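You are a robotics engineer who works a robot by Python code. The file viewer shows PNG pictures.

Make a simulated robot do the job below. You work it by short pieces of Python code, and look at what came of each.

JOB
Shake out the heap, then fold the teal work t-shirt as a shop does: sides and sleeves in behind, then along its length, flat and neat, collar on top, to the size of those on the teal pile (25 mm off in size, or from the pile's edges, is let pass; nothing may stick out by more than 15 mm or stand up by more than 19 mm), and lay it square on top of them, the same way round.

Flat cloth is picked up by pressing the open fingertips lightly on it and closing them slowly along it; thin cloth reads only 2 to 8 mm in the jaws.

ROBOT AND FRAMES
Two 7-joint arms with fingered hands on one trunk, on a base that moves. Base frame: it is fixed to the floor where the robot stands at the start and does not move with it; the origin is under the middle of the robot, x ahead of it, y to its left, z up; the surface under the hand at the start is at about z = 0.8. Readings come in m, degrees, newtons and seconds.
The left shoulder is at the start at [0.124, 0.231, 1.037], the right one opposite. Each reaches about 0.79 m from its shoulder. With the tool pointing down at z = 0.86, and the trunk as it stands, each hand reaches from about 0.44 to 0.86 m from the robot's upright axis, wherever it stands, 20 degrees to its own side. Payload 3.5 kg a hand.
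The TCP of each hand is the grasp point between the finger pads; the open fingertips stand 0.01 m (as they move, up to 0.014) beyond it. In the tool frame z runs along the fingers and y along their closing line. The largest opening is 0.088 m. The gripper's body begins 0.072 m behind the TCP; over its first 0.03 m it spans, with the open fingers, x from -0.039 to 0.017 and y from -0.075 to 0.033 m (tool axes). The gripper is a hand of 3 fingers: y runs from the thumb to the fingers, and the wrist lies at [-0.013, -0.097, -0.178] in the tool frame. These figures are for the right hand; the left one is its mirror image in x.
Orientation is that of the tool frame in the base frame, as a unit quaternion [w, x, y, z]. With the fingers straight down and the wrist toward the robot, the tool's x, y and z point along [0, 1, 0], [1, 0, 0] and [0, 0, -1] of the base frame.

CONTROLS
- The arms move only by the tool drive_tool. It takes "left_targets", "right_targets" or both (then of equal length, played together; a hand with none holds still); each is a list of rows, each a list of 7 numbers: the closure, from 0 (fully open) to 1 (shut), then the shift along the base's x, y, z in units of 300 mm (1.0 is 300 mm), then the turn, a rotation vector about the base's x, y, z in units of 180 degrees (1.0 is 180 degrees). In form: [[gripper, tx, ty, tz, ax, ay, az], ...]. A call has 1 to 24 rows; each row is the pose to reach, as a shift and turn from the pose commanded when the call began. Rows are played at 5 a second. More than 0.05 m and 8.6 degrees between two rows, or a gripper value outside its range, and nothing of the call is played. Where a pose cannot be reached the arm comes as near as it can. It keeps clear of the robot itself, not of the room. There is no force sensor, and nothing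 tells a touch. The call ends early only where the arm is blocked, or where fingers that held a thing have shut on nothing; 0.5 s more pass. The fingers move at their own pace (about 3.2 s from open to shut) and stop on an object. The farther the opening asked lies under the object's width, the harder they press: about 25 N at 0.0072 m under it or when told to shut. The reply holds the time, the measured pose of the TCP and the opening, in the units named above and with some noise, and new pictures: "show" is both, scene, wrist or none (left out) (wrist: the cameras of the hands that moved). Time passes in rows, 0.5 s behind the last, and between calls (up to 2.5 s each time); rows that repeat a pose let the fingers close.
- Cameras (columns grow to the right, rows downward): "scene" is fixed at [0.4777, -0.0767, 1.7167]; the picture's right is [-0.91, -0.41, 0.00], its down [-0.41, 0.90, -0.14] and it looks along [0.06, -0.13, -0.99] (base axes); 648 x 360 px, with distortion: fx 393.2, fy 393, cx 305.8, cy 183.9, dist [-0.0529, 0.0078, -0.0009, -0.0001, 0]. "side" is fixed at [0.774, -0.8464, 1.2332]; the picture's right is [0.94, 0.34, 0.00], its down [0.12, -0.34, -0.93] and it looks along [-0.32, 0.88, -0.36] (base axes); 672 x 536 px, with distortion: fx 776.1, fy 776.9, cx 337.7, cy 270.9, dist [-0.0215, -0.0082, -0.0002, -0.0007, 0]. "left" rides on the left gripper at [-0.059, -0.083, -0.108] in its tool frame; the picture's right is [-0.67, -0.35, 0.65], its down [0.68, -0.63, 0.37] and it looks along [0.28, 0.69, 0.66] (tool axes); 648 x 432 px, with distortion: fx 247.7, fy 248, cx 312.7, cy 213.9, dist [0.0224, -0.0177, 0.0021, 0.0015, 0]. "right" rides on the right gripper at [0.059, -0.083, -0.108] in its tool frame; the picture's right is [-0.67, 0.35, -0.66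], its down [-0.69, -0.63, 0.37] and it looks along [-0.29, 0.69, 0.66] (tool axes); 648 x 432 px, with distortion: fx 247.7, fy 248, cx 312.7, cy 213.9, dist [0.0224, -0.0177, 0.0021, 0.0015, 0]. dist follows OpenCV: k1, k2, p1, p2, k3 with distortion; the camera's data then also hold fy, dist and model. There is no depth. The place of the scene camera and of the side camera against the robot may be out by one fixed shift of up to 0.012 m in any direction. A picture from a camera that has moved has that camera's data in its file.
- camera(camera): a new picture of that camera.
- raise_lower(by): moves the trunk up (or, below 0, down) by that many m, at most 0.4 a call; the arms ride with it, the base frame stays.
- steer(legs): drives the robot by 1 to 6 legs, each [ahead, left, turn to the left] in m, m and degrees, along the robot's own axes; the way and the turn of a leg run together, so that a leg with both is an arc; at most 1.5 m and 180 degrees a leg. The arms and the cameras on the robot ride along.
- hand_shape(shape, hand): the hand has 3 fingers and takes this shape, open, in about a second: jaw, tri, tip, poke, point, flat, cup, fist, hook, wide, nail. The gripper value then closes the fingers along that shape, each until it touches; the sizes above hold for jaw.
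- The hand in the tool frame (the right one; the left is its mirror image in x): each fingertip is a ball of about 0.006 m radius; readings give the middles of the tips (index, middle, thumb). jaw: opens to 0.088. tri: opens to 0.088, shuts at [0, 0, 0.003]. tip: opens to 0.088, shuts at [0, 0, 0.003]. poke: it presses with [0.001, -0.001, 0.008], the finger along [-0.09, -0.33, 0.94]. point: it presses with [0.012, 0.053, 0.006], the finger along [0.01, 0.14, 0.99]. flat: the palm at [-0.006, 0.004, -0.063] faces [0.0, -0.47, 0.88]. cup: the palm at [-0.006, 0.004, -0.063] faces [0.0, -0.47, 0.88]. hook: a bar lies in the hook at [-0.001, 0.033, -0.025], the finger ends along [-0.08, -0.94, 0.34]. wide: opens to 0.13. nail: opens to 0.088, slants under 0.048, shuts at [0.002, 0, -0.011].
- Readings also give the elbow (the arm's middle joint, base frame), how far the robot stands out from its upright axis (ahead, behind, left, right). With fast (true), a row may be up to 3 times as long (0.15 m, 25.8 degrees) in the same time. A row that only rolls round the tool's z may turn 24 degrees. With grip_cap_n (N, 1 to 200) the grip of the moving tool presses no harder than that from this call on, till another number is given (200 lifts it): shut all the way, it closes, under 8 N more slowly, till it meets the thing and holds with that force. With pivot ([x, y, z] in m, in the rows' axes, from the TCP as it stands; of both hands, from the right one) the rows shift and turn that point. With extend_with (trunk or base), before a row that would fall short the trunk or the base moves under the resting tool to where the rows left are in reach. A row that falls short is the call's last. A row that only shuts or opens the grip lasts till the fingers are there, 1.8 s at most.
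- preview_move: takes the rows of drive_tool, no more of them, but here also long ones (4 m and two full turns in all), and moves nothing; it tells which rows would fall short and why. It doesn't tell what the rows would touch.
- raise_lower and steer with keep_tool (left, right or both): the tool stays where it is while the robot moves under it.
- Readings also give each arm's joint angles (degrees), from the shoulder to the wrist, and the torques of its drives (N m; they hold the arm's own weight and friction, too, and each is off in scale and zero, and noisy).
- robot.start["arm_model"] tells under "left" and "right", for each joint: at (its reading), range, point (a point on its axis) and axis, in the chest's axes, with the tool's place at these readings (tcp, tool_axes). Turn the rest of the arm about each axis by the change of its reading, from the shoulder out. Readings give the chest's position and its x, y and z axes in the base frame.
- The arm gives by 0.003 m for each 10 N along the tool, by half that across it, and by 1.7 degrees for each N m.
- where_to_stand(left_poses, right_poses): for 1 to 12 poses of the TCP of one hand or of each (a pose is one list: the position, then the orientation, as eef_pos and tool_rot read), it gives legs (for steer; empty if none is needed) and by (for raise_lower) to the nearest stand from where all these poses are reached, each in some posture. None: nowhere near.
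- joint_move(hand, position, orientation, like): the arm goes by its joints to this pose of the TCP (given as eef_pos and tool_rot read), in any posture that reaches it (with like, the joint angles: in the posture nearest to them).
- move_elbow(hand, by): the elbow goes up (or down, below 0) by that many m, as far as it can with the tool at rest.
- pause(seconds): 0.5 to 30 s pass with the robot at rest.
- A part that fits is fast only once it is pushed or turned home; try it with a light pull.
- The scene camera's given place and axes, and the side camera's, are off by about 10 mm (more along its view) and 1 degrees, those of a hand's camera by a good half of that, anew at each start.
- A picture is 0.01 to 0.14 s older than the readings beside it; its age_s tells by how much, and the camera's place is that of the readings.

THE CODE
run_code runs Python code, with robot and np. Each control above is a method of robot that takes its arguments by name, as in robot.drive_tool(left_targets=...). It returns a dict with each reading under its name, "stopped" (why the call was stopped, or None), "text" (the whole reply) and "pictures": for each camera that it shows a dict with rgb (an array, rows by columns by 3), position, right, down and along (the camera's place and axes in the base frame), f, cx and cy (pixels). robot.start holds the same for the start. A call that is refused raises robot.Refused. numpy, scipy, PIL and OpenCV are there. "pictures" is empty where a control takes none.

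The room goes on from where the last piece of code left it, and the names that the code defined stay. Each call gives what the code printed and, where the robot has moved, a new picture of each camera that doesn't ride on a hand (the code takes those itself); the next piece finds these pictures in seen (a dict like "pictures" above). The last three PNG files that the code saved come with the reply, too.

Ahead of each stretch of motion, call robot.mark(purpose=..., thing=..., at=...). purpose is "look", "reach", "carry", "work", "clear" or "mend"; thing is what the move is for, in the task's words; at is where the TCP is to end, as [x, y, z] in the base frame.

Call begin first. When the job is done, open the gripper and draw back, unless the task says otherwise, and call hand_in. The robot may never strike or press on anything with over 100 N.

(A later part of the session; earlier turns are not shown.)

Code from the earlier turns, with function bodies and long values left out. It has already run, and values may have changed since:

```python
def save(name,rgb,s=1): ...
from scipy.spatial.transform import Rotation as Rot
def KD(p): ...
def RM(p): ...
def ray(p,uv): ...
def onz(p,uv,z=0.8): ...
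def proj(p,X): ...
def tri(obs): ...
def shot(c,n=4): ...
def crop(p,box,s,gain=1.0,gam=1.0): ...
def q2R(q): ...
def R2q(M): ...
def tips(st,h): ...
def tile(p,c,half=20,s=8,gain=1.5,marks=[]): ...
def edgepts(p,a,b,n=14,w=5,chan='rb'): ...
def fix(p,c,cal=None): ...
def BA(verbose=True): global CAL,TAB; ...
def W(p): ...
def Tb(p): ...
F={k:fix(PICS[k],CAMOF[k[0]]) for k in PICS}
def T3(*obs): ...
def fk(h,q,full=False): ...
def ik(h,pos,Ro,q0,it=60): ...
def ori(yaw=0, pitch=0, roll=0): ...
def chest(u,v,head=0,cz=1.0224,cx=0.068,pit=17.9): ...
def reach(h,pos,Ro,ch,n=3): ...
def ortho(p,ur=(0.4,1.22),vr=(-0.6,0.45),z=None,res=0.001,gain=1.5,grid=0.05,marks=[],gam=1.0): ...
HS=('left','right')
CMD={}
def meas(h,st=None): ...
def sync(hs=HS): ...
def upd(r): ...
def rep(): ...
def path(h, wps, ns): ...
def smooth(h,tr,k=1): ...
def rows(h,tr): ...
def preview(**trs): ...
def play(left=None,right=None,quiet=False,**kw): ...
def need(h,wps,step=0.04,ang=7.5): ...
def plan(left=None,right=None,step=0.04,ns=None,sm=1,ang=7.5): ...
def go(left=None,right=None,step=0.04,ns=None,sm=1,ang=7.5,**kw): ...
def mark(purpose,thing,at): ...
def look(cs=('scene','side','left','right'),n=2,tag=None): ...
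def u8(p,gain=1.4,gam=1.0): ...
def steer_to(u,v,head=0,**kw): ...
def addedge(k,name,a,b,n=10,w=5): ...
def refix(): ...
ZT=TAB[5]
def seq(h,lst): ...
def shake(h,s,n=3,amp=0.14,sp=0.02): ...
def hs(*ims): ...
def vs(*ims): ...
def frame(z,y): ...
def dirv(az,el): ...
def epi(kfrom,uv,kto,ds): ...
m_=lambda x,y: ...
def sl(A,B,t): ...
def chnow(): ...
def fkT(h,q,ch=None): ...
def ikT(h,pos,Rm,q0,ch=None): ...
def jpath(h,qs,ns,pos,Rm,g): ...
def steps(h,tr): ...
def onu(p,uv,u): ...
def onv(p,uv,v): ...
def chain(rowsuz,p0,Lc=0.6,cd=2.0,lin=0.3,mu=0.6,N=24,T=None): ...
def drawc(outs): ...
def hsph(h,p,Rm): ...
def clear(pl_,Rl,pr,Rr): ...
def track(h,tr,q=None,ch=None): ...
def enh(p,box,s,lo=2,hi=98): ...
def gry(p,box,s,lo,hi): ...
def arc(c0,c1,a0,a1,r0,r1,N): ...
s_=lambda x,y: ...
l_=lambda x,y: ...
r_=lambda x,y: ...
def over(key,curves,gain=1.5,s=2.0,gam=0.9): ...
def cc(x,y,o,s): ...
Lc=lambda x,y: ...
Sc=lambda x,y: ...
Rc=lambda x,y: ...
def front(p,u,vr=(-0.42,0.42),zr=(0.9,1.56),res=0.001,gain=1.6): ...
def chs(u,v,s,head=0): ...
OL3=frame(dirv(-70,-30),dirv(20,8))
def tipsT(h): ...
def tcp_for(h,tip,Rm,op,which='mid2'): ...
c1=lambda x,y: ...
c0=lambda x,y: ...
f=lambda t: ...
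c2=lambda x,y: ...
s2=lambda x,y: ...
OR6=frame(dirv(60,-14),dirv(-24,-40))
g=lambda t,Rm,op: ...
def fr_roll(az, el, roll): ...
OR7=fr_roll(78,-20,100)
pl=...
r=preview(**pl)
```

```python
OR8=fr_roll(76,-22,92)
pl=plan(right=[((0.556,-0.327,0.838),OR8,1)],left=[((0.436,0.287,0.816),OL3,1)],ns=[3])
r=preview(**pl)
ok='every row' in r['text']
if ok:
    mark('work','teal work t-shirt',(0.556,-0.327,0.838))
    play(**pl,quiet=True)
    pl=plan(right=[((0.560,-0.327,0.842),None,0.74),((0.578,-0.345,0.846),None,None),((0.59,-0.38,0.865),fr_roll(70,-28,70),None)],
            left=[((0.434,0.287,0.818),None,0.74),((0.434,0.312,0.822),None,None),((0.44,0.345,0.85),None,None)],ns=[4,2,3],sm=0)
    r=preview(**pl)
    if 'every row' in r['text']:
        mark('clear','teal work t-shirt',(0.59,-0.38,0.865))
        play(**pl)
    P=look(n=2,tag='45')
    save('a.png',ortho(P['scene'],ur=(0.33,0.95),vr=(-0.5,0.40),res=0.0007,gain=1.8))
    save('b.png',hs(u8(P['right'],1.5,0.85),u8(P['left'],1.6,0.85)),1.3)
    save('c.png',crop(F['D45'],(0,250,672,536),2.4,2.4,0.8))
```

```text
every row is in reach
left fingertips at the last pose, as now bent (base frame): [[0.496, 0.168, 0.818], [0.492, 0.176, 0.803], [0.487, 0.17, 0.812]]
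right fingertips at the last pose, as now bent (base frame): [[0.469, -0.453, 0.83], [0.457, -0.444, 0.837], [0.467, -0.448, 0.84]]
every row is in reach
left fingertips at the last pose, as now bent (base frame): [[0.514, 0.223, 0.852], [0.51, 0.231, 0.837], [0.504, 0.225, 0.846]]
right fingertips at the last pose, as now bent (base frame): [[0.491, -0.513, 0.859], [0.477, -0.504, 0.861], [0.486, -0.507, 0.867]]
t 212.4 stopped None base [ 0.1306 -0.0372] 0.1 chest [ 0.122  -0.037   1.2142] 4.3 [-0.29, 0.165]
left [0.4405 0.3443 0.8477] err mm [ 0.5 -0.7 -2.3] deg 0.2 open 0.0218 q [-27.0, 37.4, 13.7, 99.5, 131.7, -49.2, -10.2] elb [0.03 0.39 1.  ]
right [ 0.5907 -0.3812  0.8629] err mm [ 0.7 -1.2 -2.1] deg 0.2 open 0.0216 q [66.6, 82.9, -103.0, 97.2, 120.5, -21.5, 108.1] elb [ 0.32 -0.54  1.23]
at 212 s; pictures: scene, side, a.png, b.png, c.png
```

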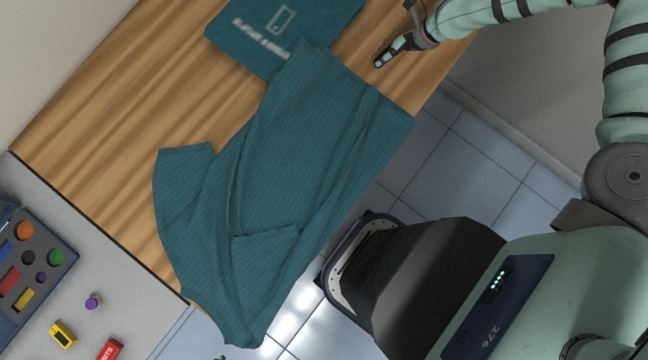

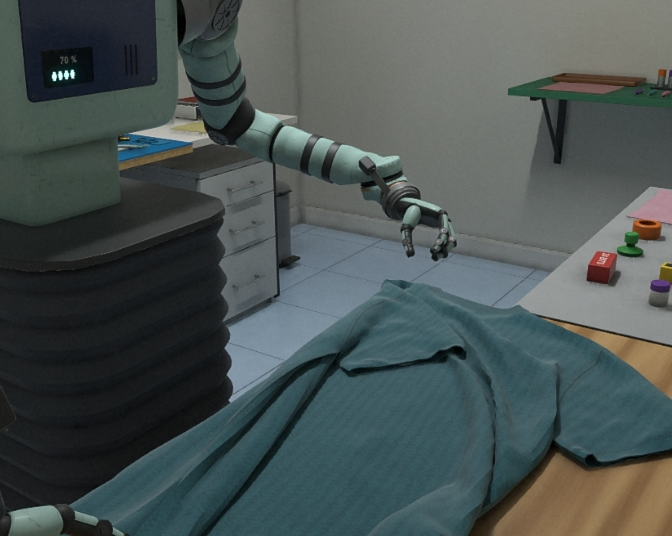

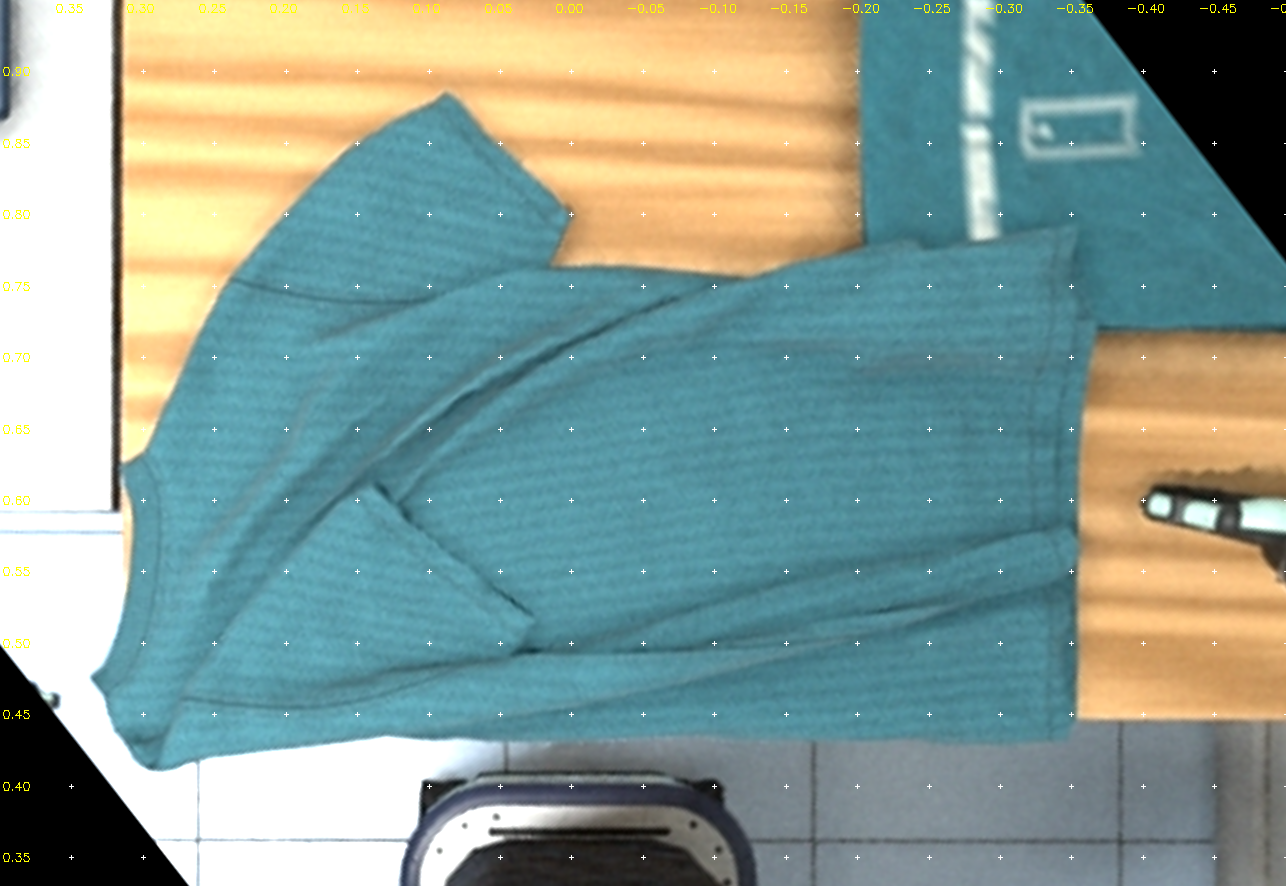

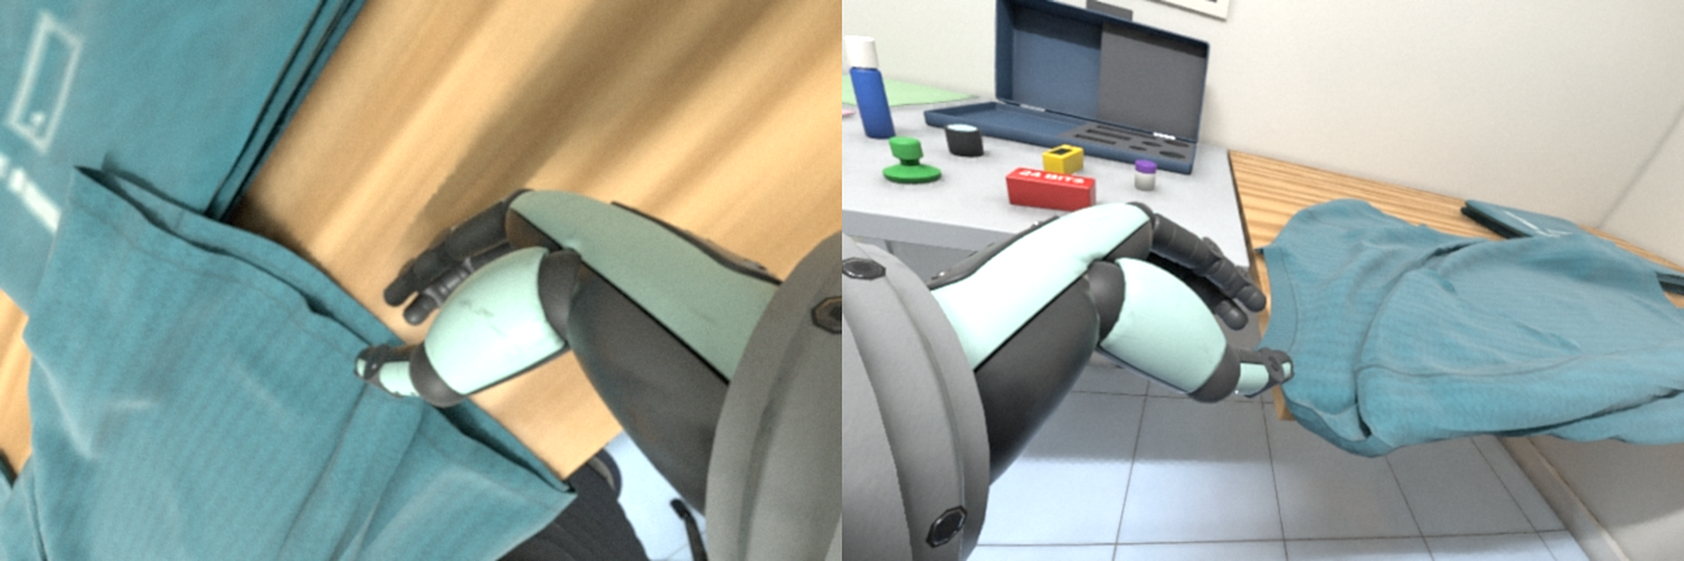

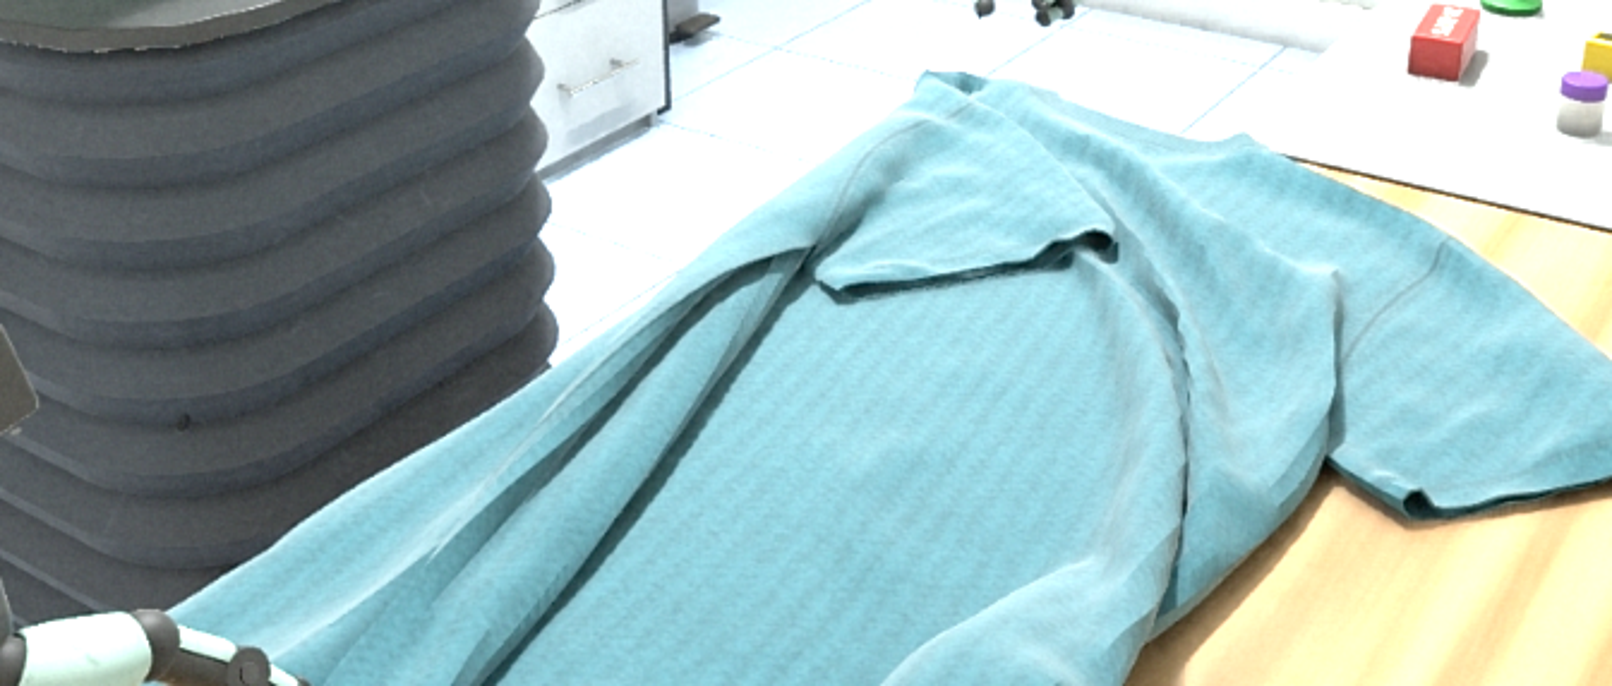

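```python
P=look(n=6,tag='45')
save('a.png',crop(F['R45'],(0,80,480,432),3,1.9,0.8))
save('b.png',crop(F['L45'],(300,130,648,370),4,1.7,0.85))
save('c.png',crop(F['D45'],(280,260,672,500),4,2.0,0.85))
```

```text
at 212 s; pictures: a.png, b.png, c.png
```

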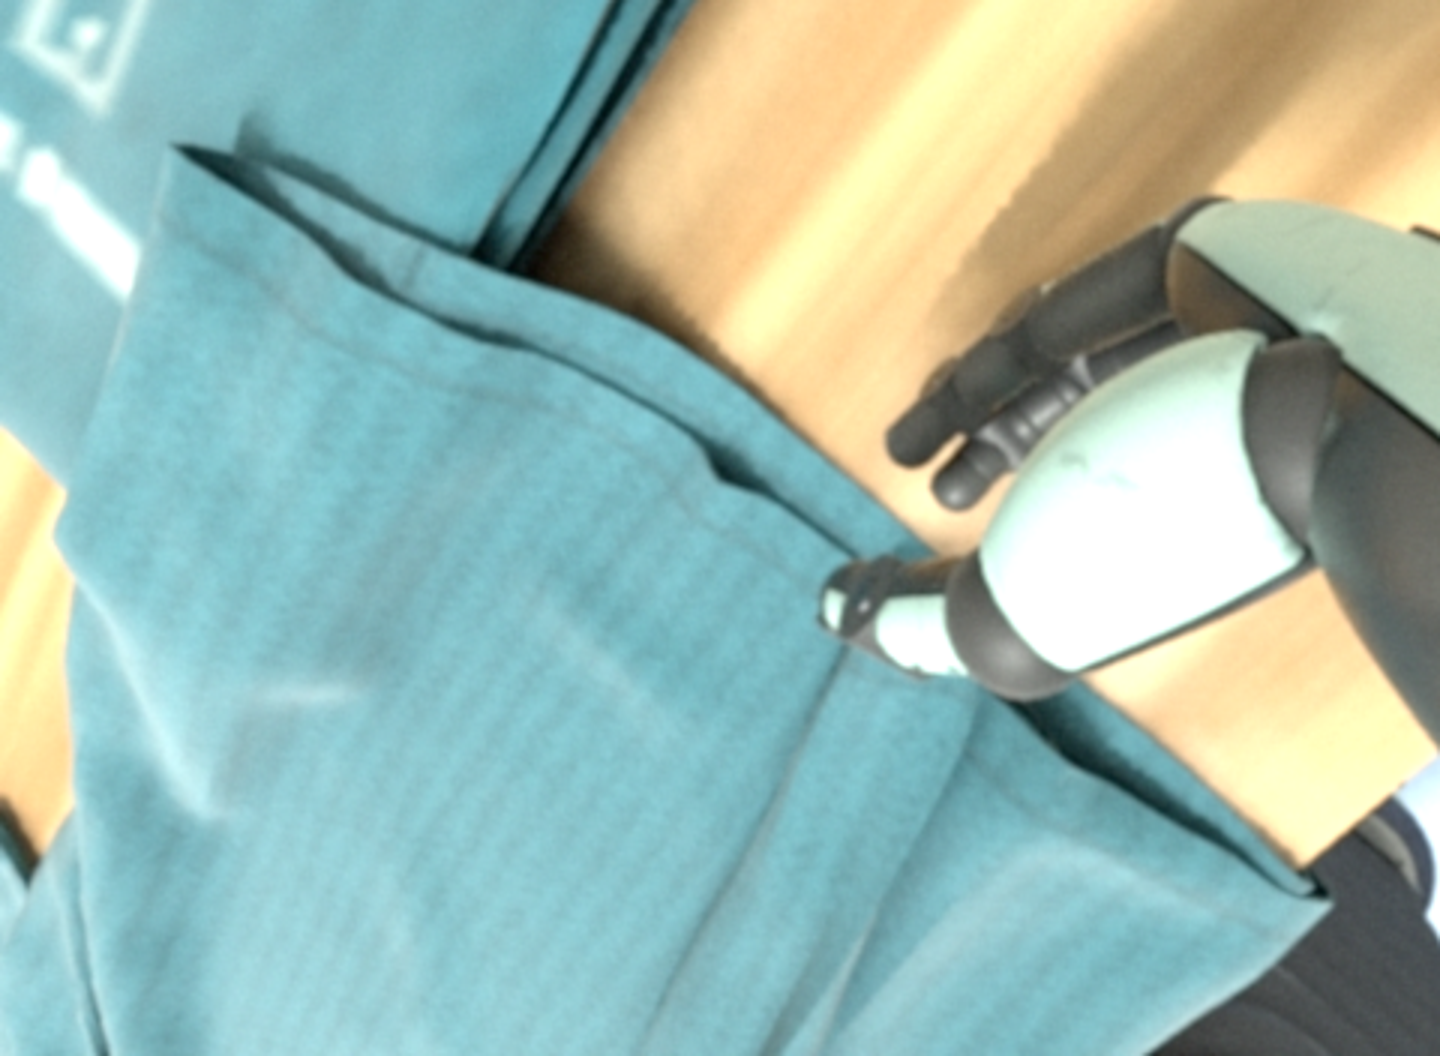

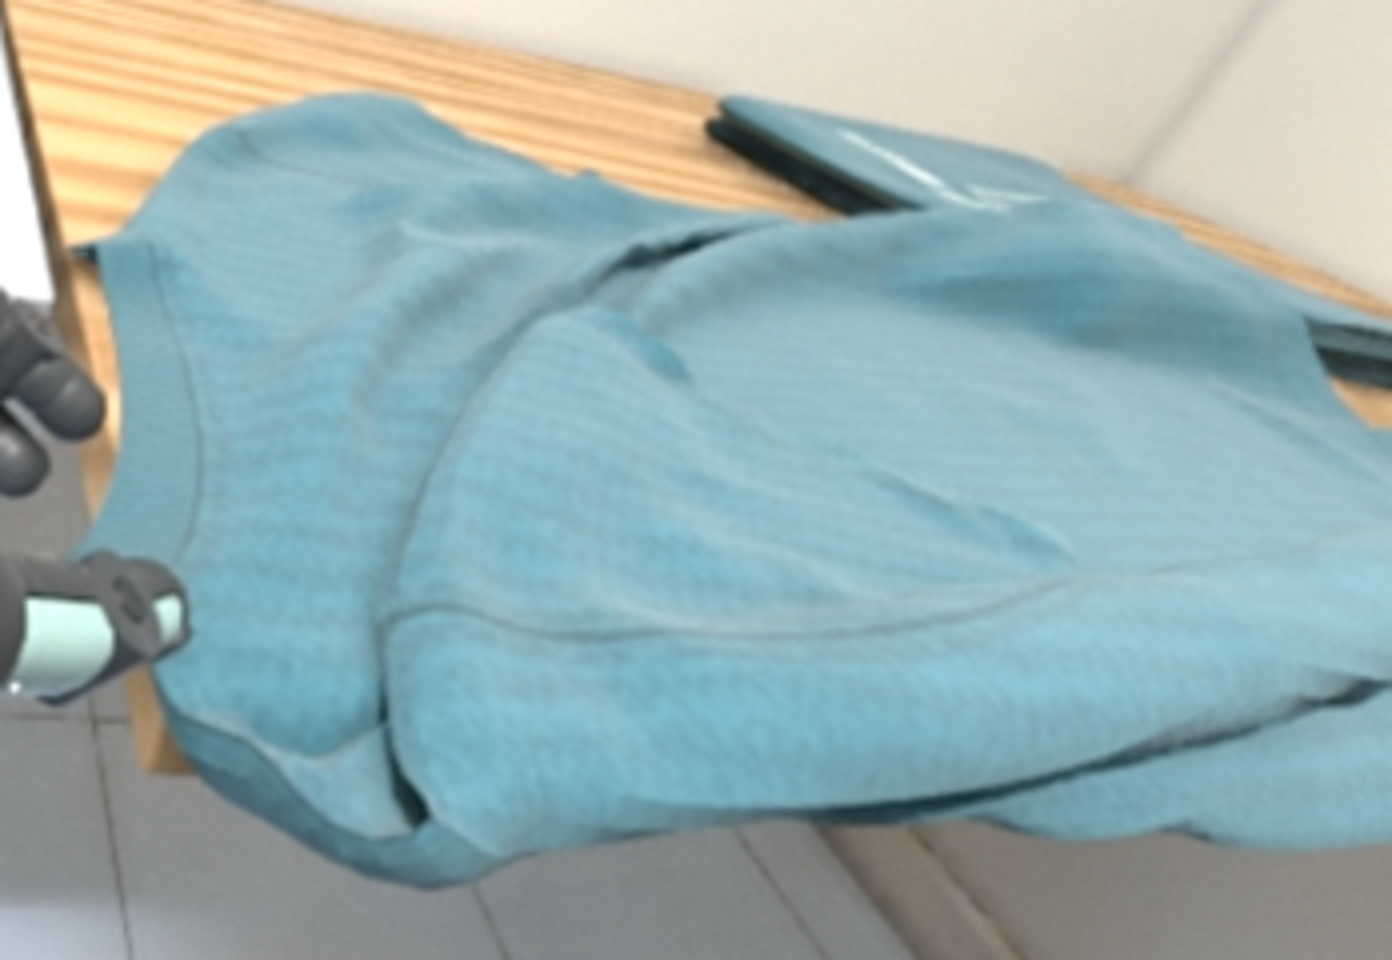

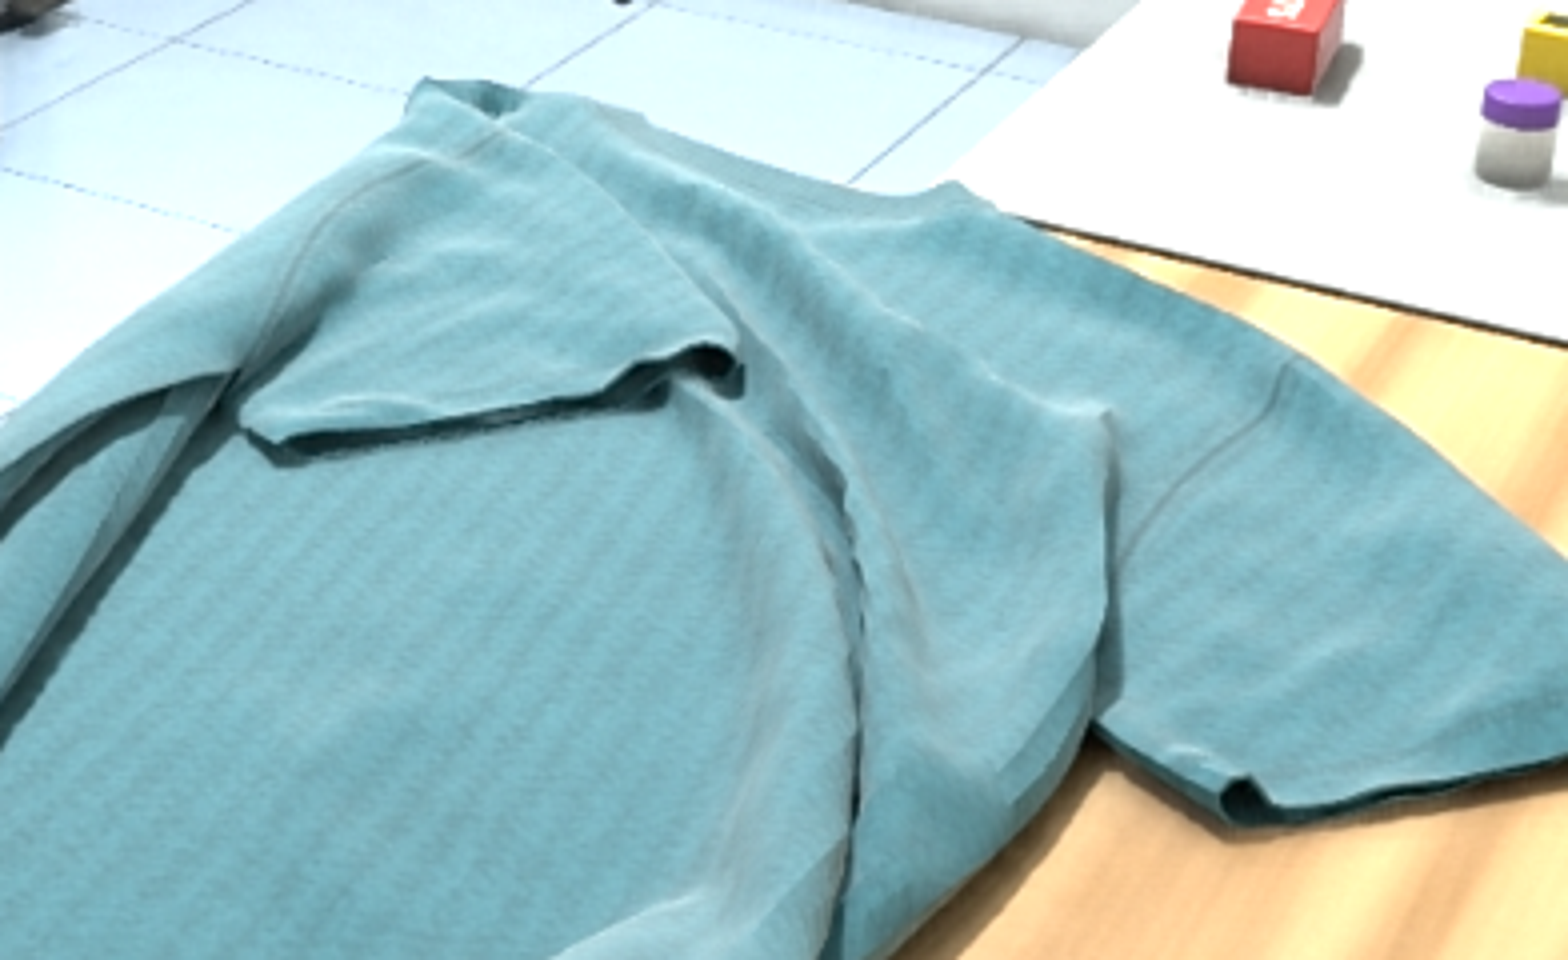

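```python
def sp(key,u,v,z=None):
    # pixel of a point read off an ortho picture of that camera
    return (key,tuple(proj(F[key],W([u,v,ZT if z is None else z]))[0]))
d5=lambda x,y:('D45',cc(x,y,(280,260),4)); l5=lambda x,y:('L45',cc(x,y,(300,130),4)); r5=lambda x,y:('R45',cc(x,y,(0,80),3))
print('near cuff outer',T3(d5(725,347),l5(605,312)),T3(d5(725,347),sp('S45',0.610,0.137)))
print('near cuff inner',T3(d5(280,440),sp('S45',0.519,0.026)),T3(d5(280,440),l5(1060,545)))
print('near armpit',T3(d5(237,372),sp('S45',0.492,0.042)),T3(d5(237,372),l5(1075,578)))
print('near sh tip',T3(d5(497,125),l5(385,612)),T3(sp('S45',0.462,0.272),l5(385,612)))
print('far sh tip',T3(d5(1295,353),sp('S45',0.754,0.238)))
print('far cuff inner',T3(d5(1245,775),sp('S45',0.803,0.001)))
print('far pleat crest',T3(d5(1108,410),l5(405,228)))
print('far hem corner',T3(r5(175,147),sp('S45',0.790,-0.353)))
print('near hem corner',T3(r5(1332,905),sp('S45',0.434,-0.349)))
print('dogear tip',T3(r5(978,690),sp('S45',0.541,-0.349)))
print('far HPS',T3(d5(955,182),l5(72,247)),T3(d5(955,182),sp('S45',0.624,0.317)))
save('a.png',ortho(F['S45'],ur=(0.38,0.92),vr=(-0.08,0.36),res=0.0004,gain=2.0,z=0.81))
save('b.png',ortho(F['D45'],ur=(0.38,0.92),vr=(-0.08,0.36),res=0.0004,gain=2.0,z=0.81))
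```

```text
near cuff outer (array([0.6074, 0.1308, 0.8197]), [[-1.3, 0.7], [-0.9, -1.0]]) (array([0.607 , 0.1349, 0.8188]), [[-0.1, 0.1], [-0.1, -0.0]])
near cuff inner (array([0.5186, 0.0264, 0.8106]), [[-0.2, 0.1], [-0.1, -0.0]]) (array([0.5166, 0.0295, 0.8087]), [[-0.3, 0.0], [-0.4, -0.1]])
near armpit (array([0.4923, 0.0425, 0.8185]), [[-0.7, 0.1], [-0.4, -0.0]]) (array([0.4921, 0.0516, 0.8138]), [[3.4, 0.6], [5.0, 2.2]])
near sh tip (array([0.4568, 0.2709, 0.8123]), [[2.6, -0.8], [3.5, 4.3]]) (array([0.4628, 0.2695, 0.8098]), [[-0.4, 0.0], [0.9, 0.8]])
far sh tip (array([0.749 , 0.2345, 0.813 ]), [[0.3, -0.0], [0.1, 0.0]])
far cuff inner (array([0.801 , 0.003 , 0.8126]), [[-3.8, 0.7], [-1.5, -0.4]])
far pleat crest (array([0.7087, 0.1599, 0.8074]), [[-7.1, 6.0], [-2.6, -5.6]])
far hem corner (array([ 0.7726, -0.331 ,  0.8491]), [[0.4, 0.5], [-0.0, -0.2]])
near hem corner (array([ 0.4341, -0.3496,  0.7958]), [[0.2, 0.1], [-0.1, -0.0]])
dogear tip (array([ 0.5431, -0.3406,  0.8143]), [[4.2, 2.0], [-1.4, -0.4]])
far HPS (array([0.6096, 0.3159, 0.8089]), [[0.8, -0.8], [0.5, 1.2]]) (array([0.6165, 0.3096, 0.8127]), [[4.1, -0.8], [2.5, 0.4]])
at 212 s; pictures: a.png, b.png
```

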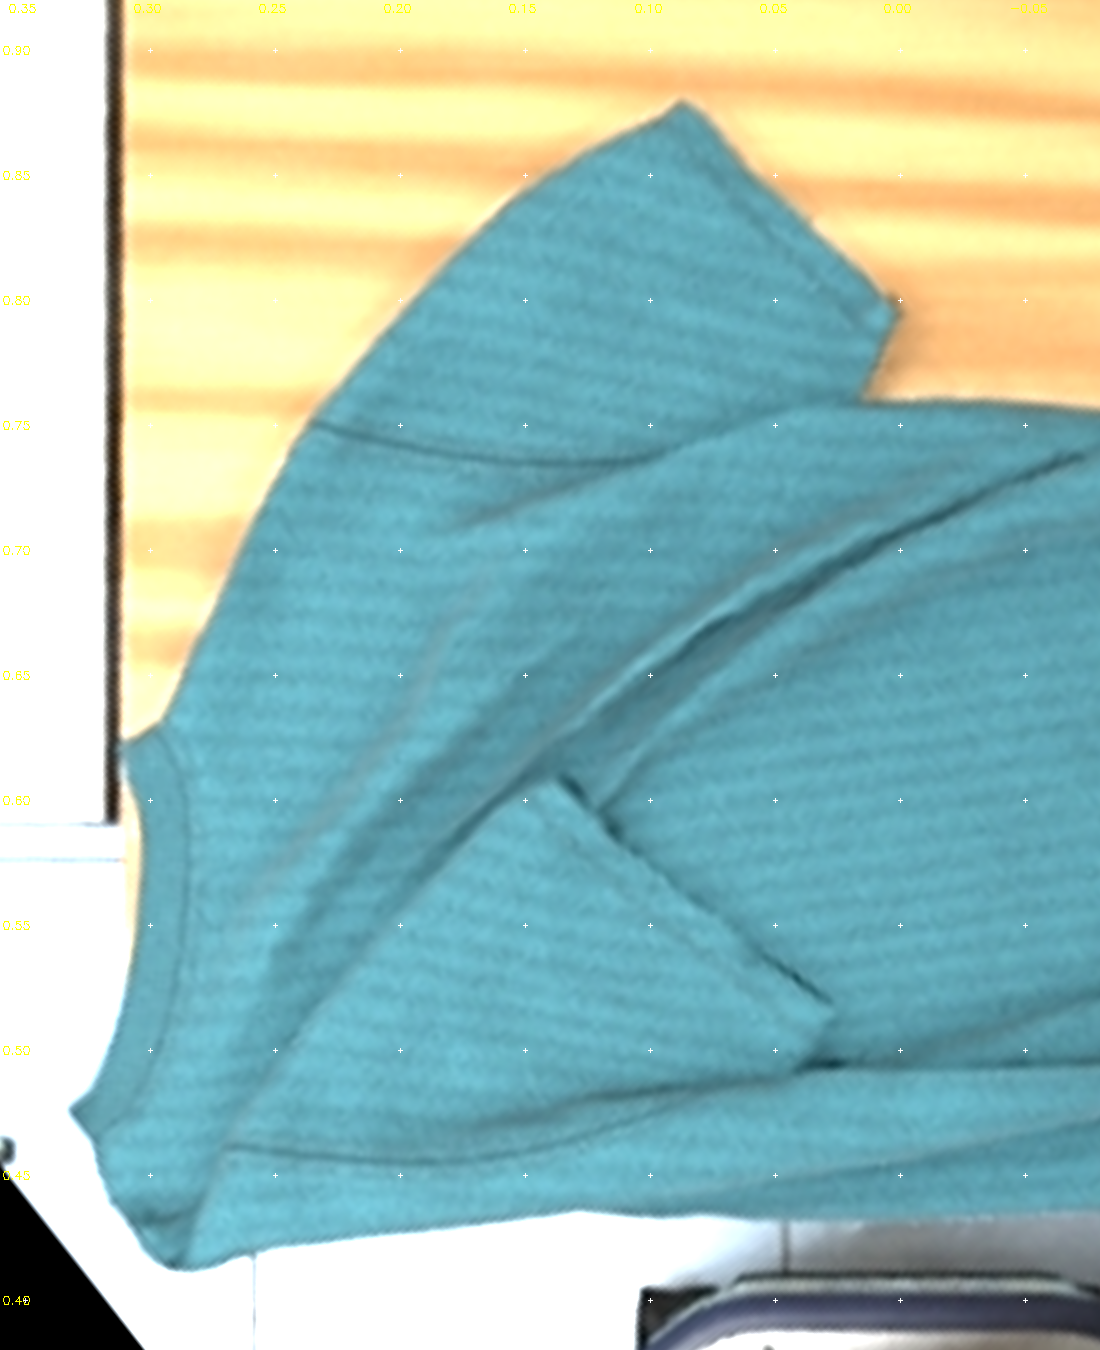

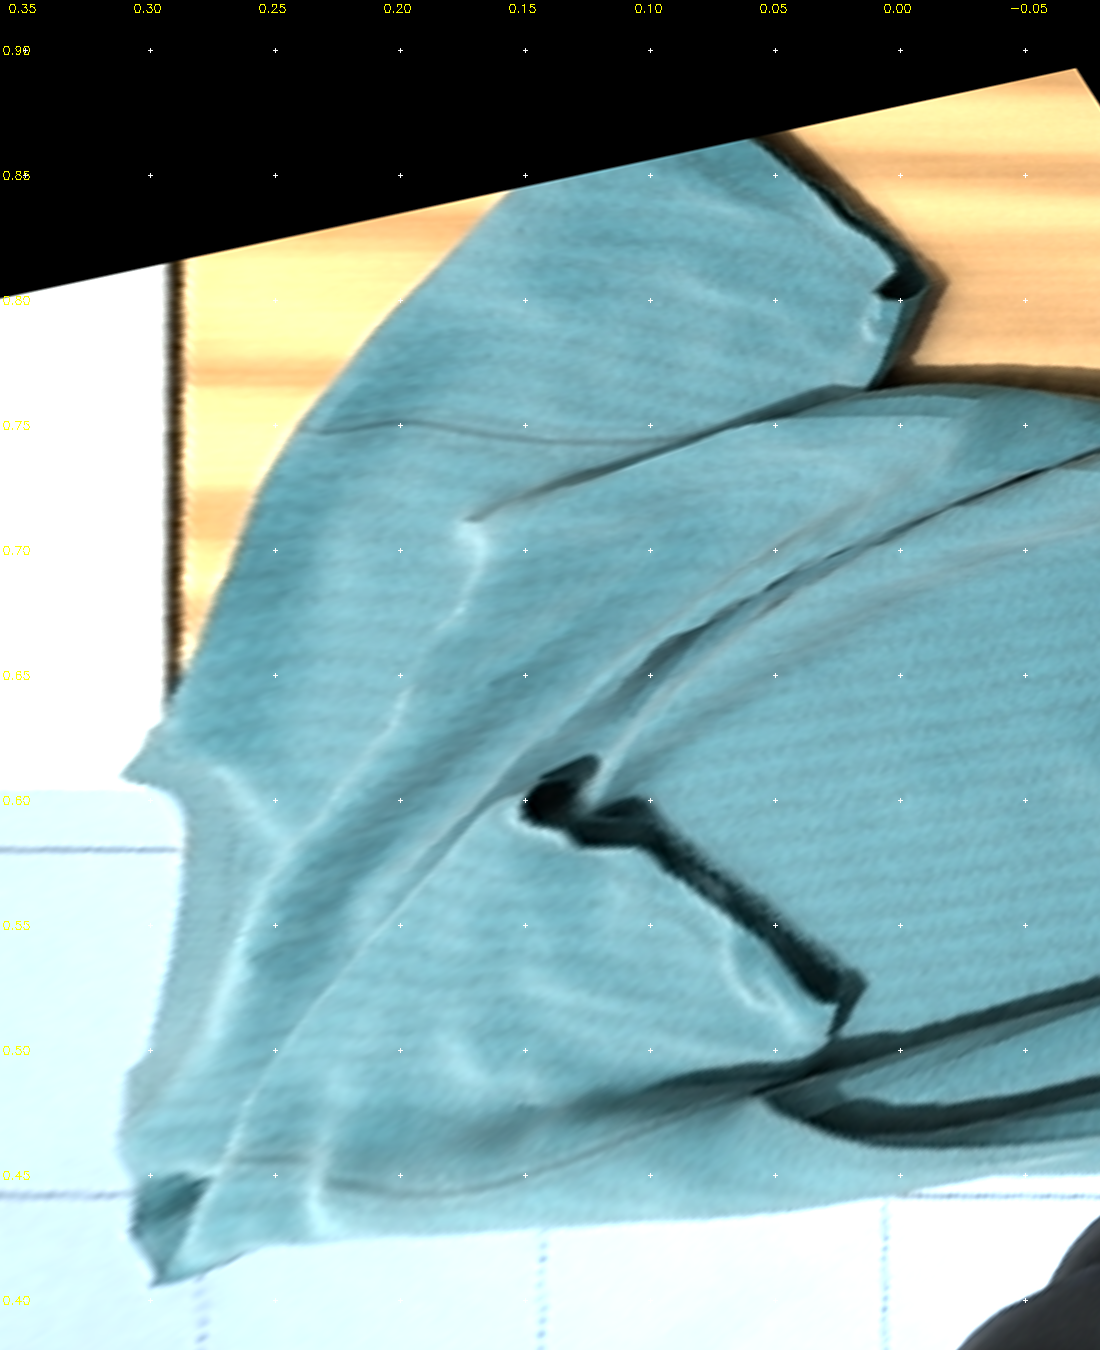

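```python
OLd=ori(10,0);ORd=ori(0,10)
pl=plan(left=[((0.50,0.275,0.885),sl(OL3,OLd,0.45),None),((0.597,0.143,0.855),OLd,None)],
        right=[((0.57,-0.36,0.88),sl(CMD['right'][1],ORd,0.5),None),((0.545,-0.324,0.855),ORd,None)],ns=[7,7])
r=preview(**pl)
for h in HS: print(h,track(h,pl[h]),steps(h,pl[h]))
for h in HS:
    q=track(h,pl[h])[0];print(ikT(h,pl[h][-1][0],pl[h][-1][1],q)[2].round(2)[[0,3,5]])
```

```text
every row is in reach
left fingertips at the last pose, as now bent (base frame): [[0.632, -0.01, 0.849], [0.633, 0.004, 0.85], [0.596, -0.003, 0.85]]
right fingertips at the last pose, as now bent (base frame): [[0.471, -0.445, 0.852], [0.469, -0.459, 0.853], [0.436, -0.442, 0.847]]
left (array([  23.5233,   28.0907,  -30.4152,  109.8594,   38.8039, -103.6059,   83.3928]), np.float64(0.000379103536907408), np.float64(16.82457392142527)) (np.float64(0.02379032559333178), np.float64(4.719844555545045))
right (array([  68.7562,   76.3207, -110.0454,  124.3419,   13.4005,  -62.5138,  132.4077]), np.float64(0.00014636536205930655), np.float64(14.174104547348037)) (np.float64(0.00720827189231027), np.float64(7.744128660110287))
[[ 0.04  0.17  0.  ]
 [ 0.19  0.36 -0.24]
 [ 0.39  0.17 -0.15]]
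[[ 0.04 -0.17  0.  ]
 [ 0.22 -0.49  0.02]
 [ 0.31 -0.3  -0.18]]
at 212 s; pictures: scene, side
```

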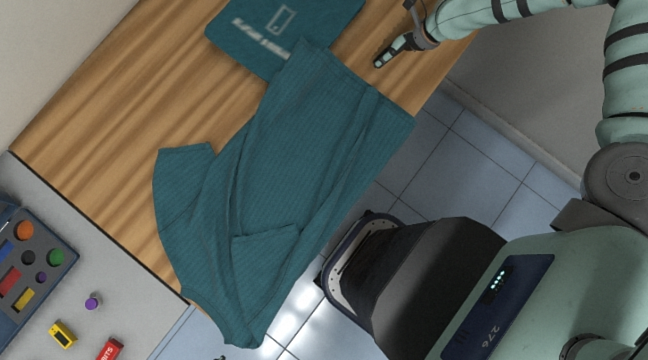

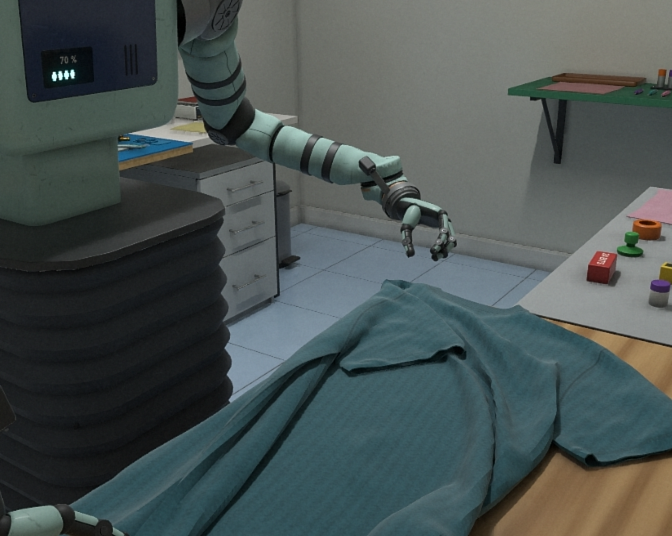

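```python
mark('reach','teal work t-shirt',(0.597,0.143,0.82))
play(**pl)
P=look(n=3,tag='46')
print(tipsT('left'),tipsT('right'))
save('a.png',hs(u8(P['left'],1.6,0.85),u8(P['right'],1.6,0.85)),1.3)
save('b.png',hs(ortho(F['L46'],ur=(0.5,0.7),vr=(0.04,0.24),res=0.0003,gain=1.8,z=0.815,marks=[(0.597,0.143)]),ortho(F['R46'],ur=(0.45,0.65),vr=(-0.4,-0.2),res=0.0003,gain=1.8,z=0.812,marks=[(0.545,-0.324)])))
save('c.png',crop(F['D46'],(0,200,672,536),2.4,2.4,0.8))
```

```text
t 216.0 stopped None base [ 0.1306 -0.0372] 0.1 chest [ 0.1232 -0.0377  1.2148] 4.3 [-0.29, 0.165]
left [0.5979 0.1419 0.8529] err mm [ 0.9 -1.1 -2.1] deg 0.2 open 0.0218 q [22.1, 26.3, -28.6, 110.3, 37.5, -103.9, 81.4] elb [0.29 0.32 0.96]
right [ 0.5463 -0.3253  0.853 ] err mm [ 1.3 -1.3 -2. ] deg 0.3 open 0.0216 q [66.1, 77.0, -107.1, 124.8, 13.6, -62.8, 131.0] elb [ 0.34 -0.53  1.21]
[[0.6166 0.14   0.8488]
 [0.6143 0.1534 0.8498]
 [0.5798 0.138  0.8498]] [[ 0.5642 -0.3206  0.8526]
 [ 0.5639 -0.334   0.8537]
 [ 0.5291 -0.3253  0.8474]]
at 216 s; pictures: scene, side, a.png, b.png, c.png
```

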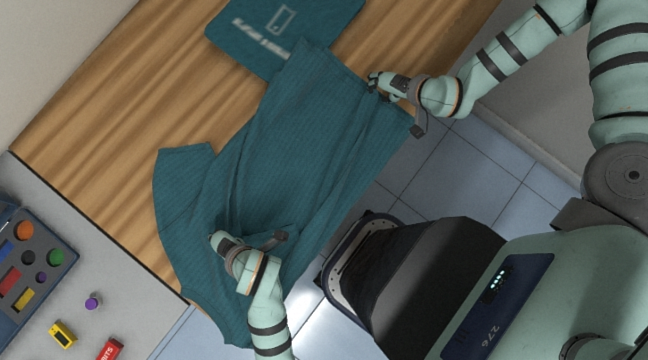

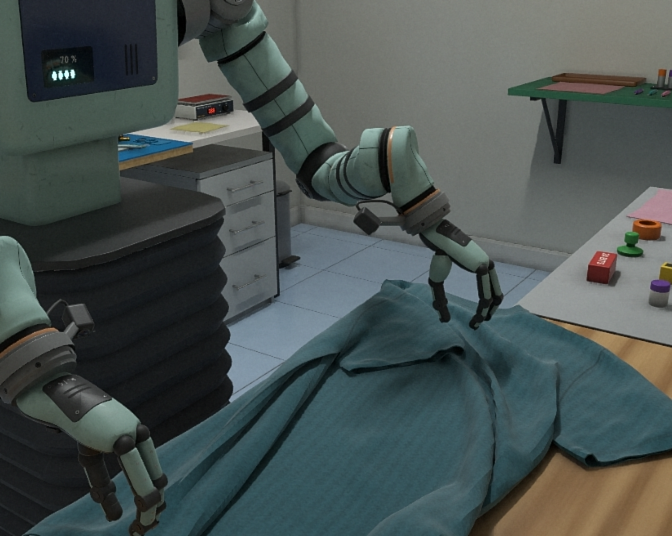

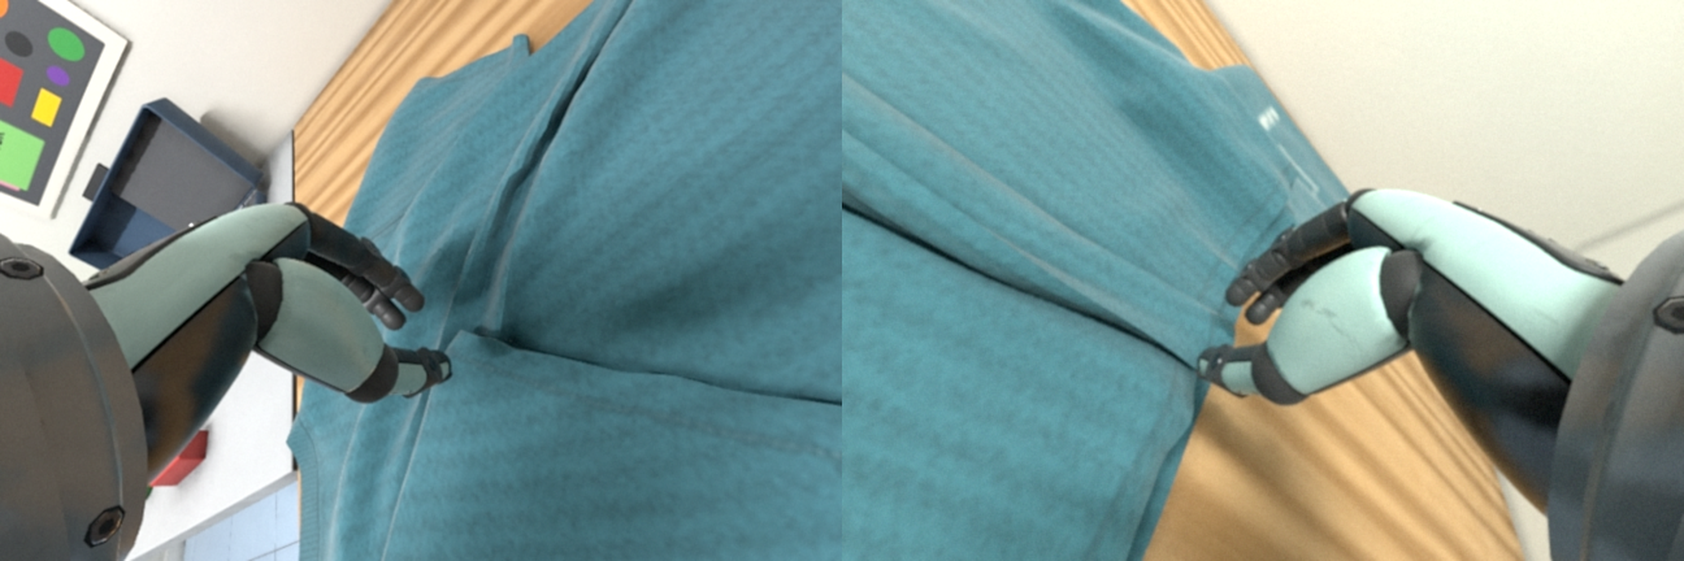

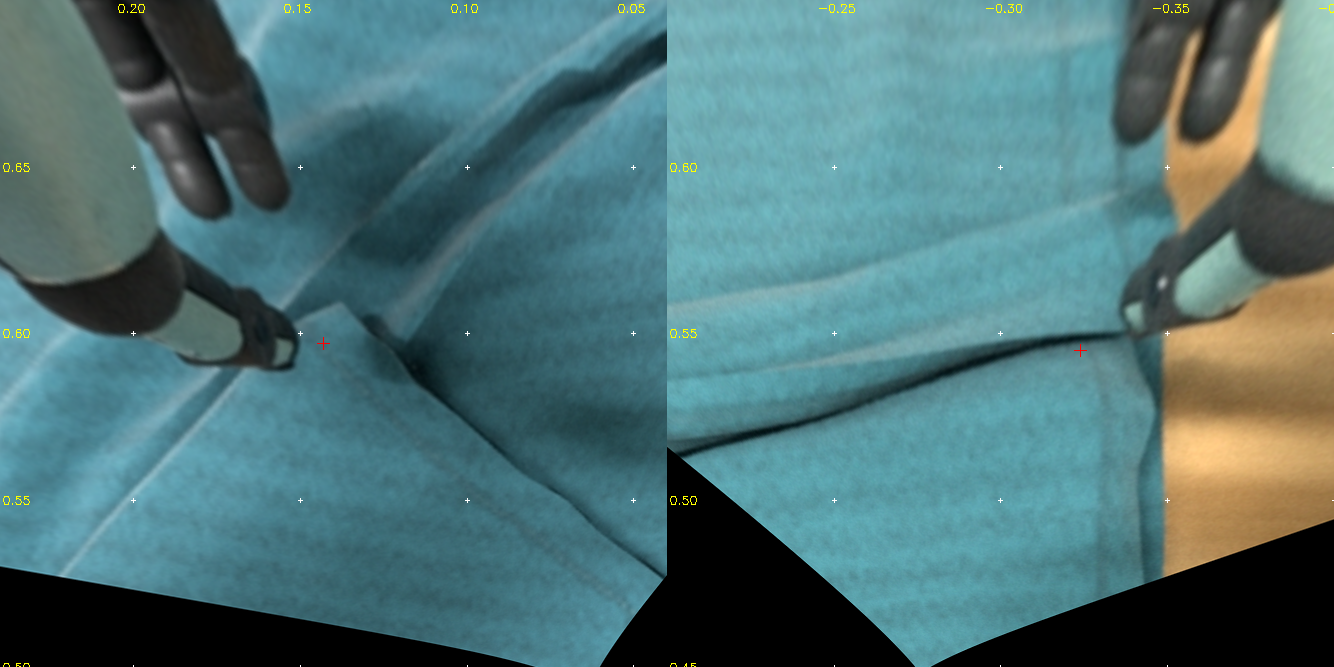

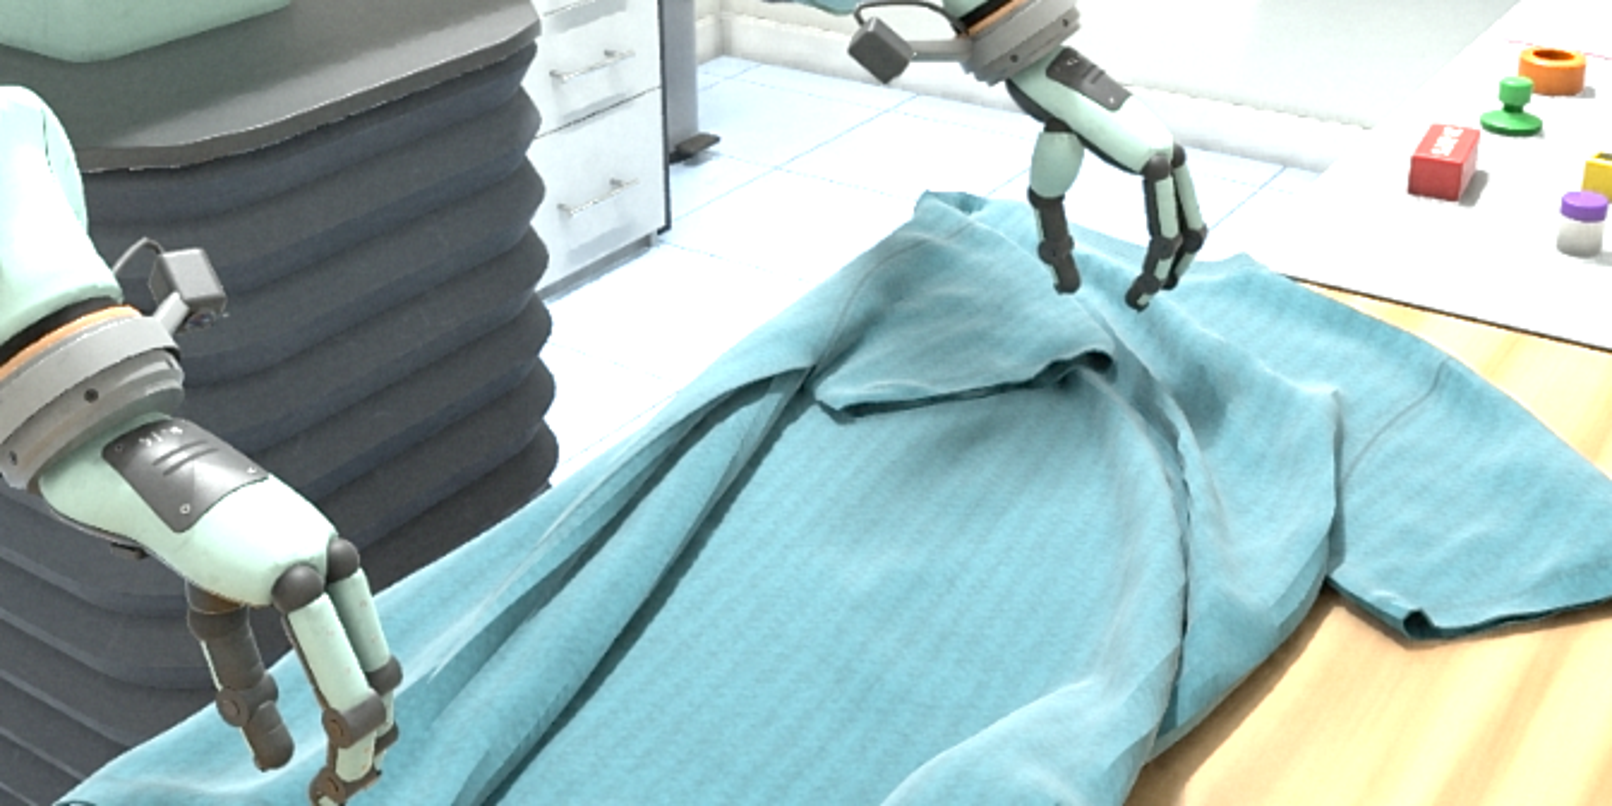

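```python
OLd=ori(-37,0)
E=np.array([-0.001,0.001,0.002])
pL=np.array([0.597,0.131,0.8185])+E;pR=np.array([0.552,-0.323,0.8195])+E
pl=plan(left=[(pL+[0,0,0.018],OLd,None),(pL,None,None),(None,None,1),(pL+[0.010,-0.003,0.02],None,None)],
        right=[(pR+[0,0,0.018],None,None),(pR,None,None),(None,None,1),(pR+[0.02,-0.002,0.028],None,None)],ns=[6,2,1,3],sm=0)
r=preview(**pl)
if 'every row' in r['text']:
    play(**pl)
    P=look(n=2,tag='47')
    save('a.png',hs(u8(P['left'],1.6,0.85),u8(P['right'],1.6,0.85)),1.3)
    save('c.png',crop(F['D47'],(0,250,672,536),2.4,2.4,0.8))
```

```text
every row is in reach
left fingertips at the last pose, as now bent (base frame): [[0.627, -0.037, 0.834], [0.638, -0.028, 0.835], [0.608, -0.006, 0.835]]
right fingertips at the last pose, as now bent (base frame): [[0.496, -0.452, 0.847], [0.494, -0.465, 0.848], [0.462, -0.448, 0.842]]
t 220.8 stopped None base [ 0.1306 -0.0372] 0.2 chest [ 0.1234 -0.0374  1.2144] 4.3 [-0.29, 0.165]
left [0.6068 0.1291 0.8389] err mm [ 0.8  0.1 -1.6] deg 0.2 open 0.0 q [29.4, 42.4, -36.9, 102.1, 62.6, -68.1, 26.6] elb [0.31 0.38 1.01]
right [ 0.5728 -0.3247  0.8485] err mm [ 1.8 -0.7 -1. ] deg 0.3 open 0.0 q [69.1, 74.1, -108.4, 119.5, 14.7, -59.2, 130.4] elb [ 0.35 -0.52  1.21]
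at 221 s; pictures: scene, side, a.png, c.png
```

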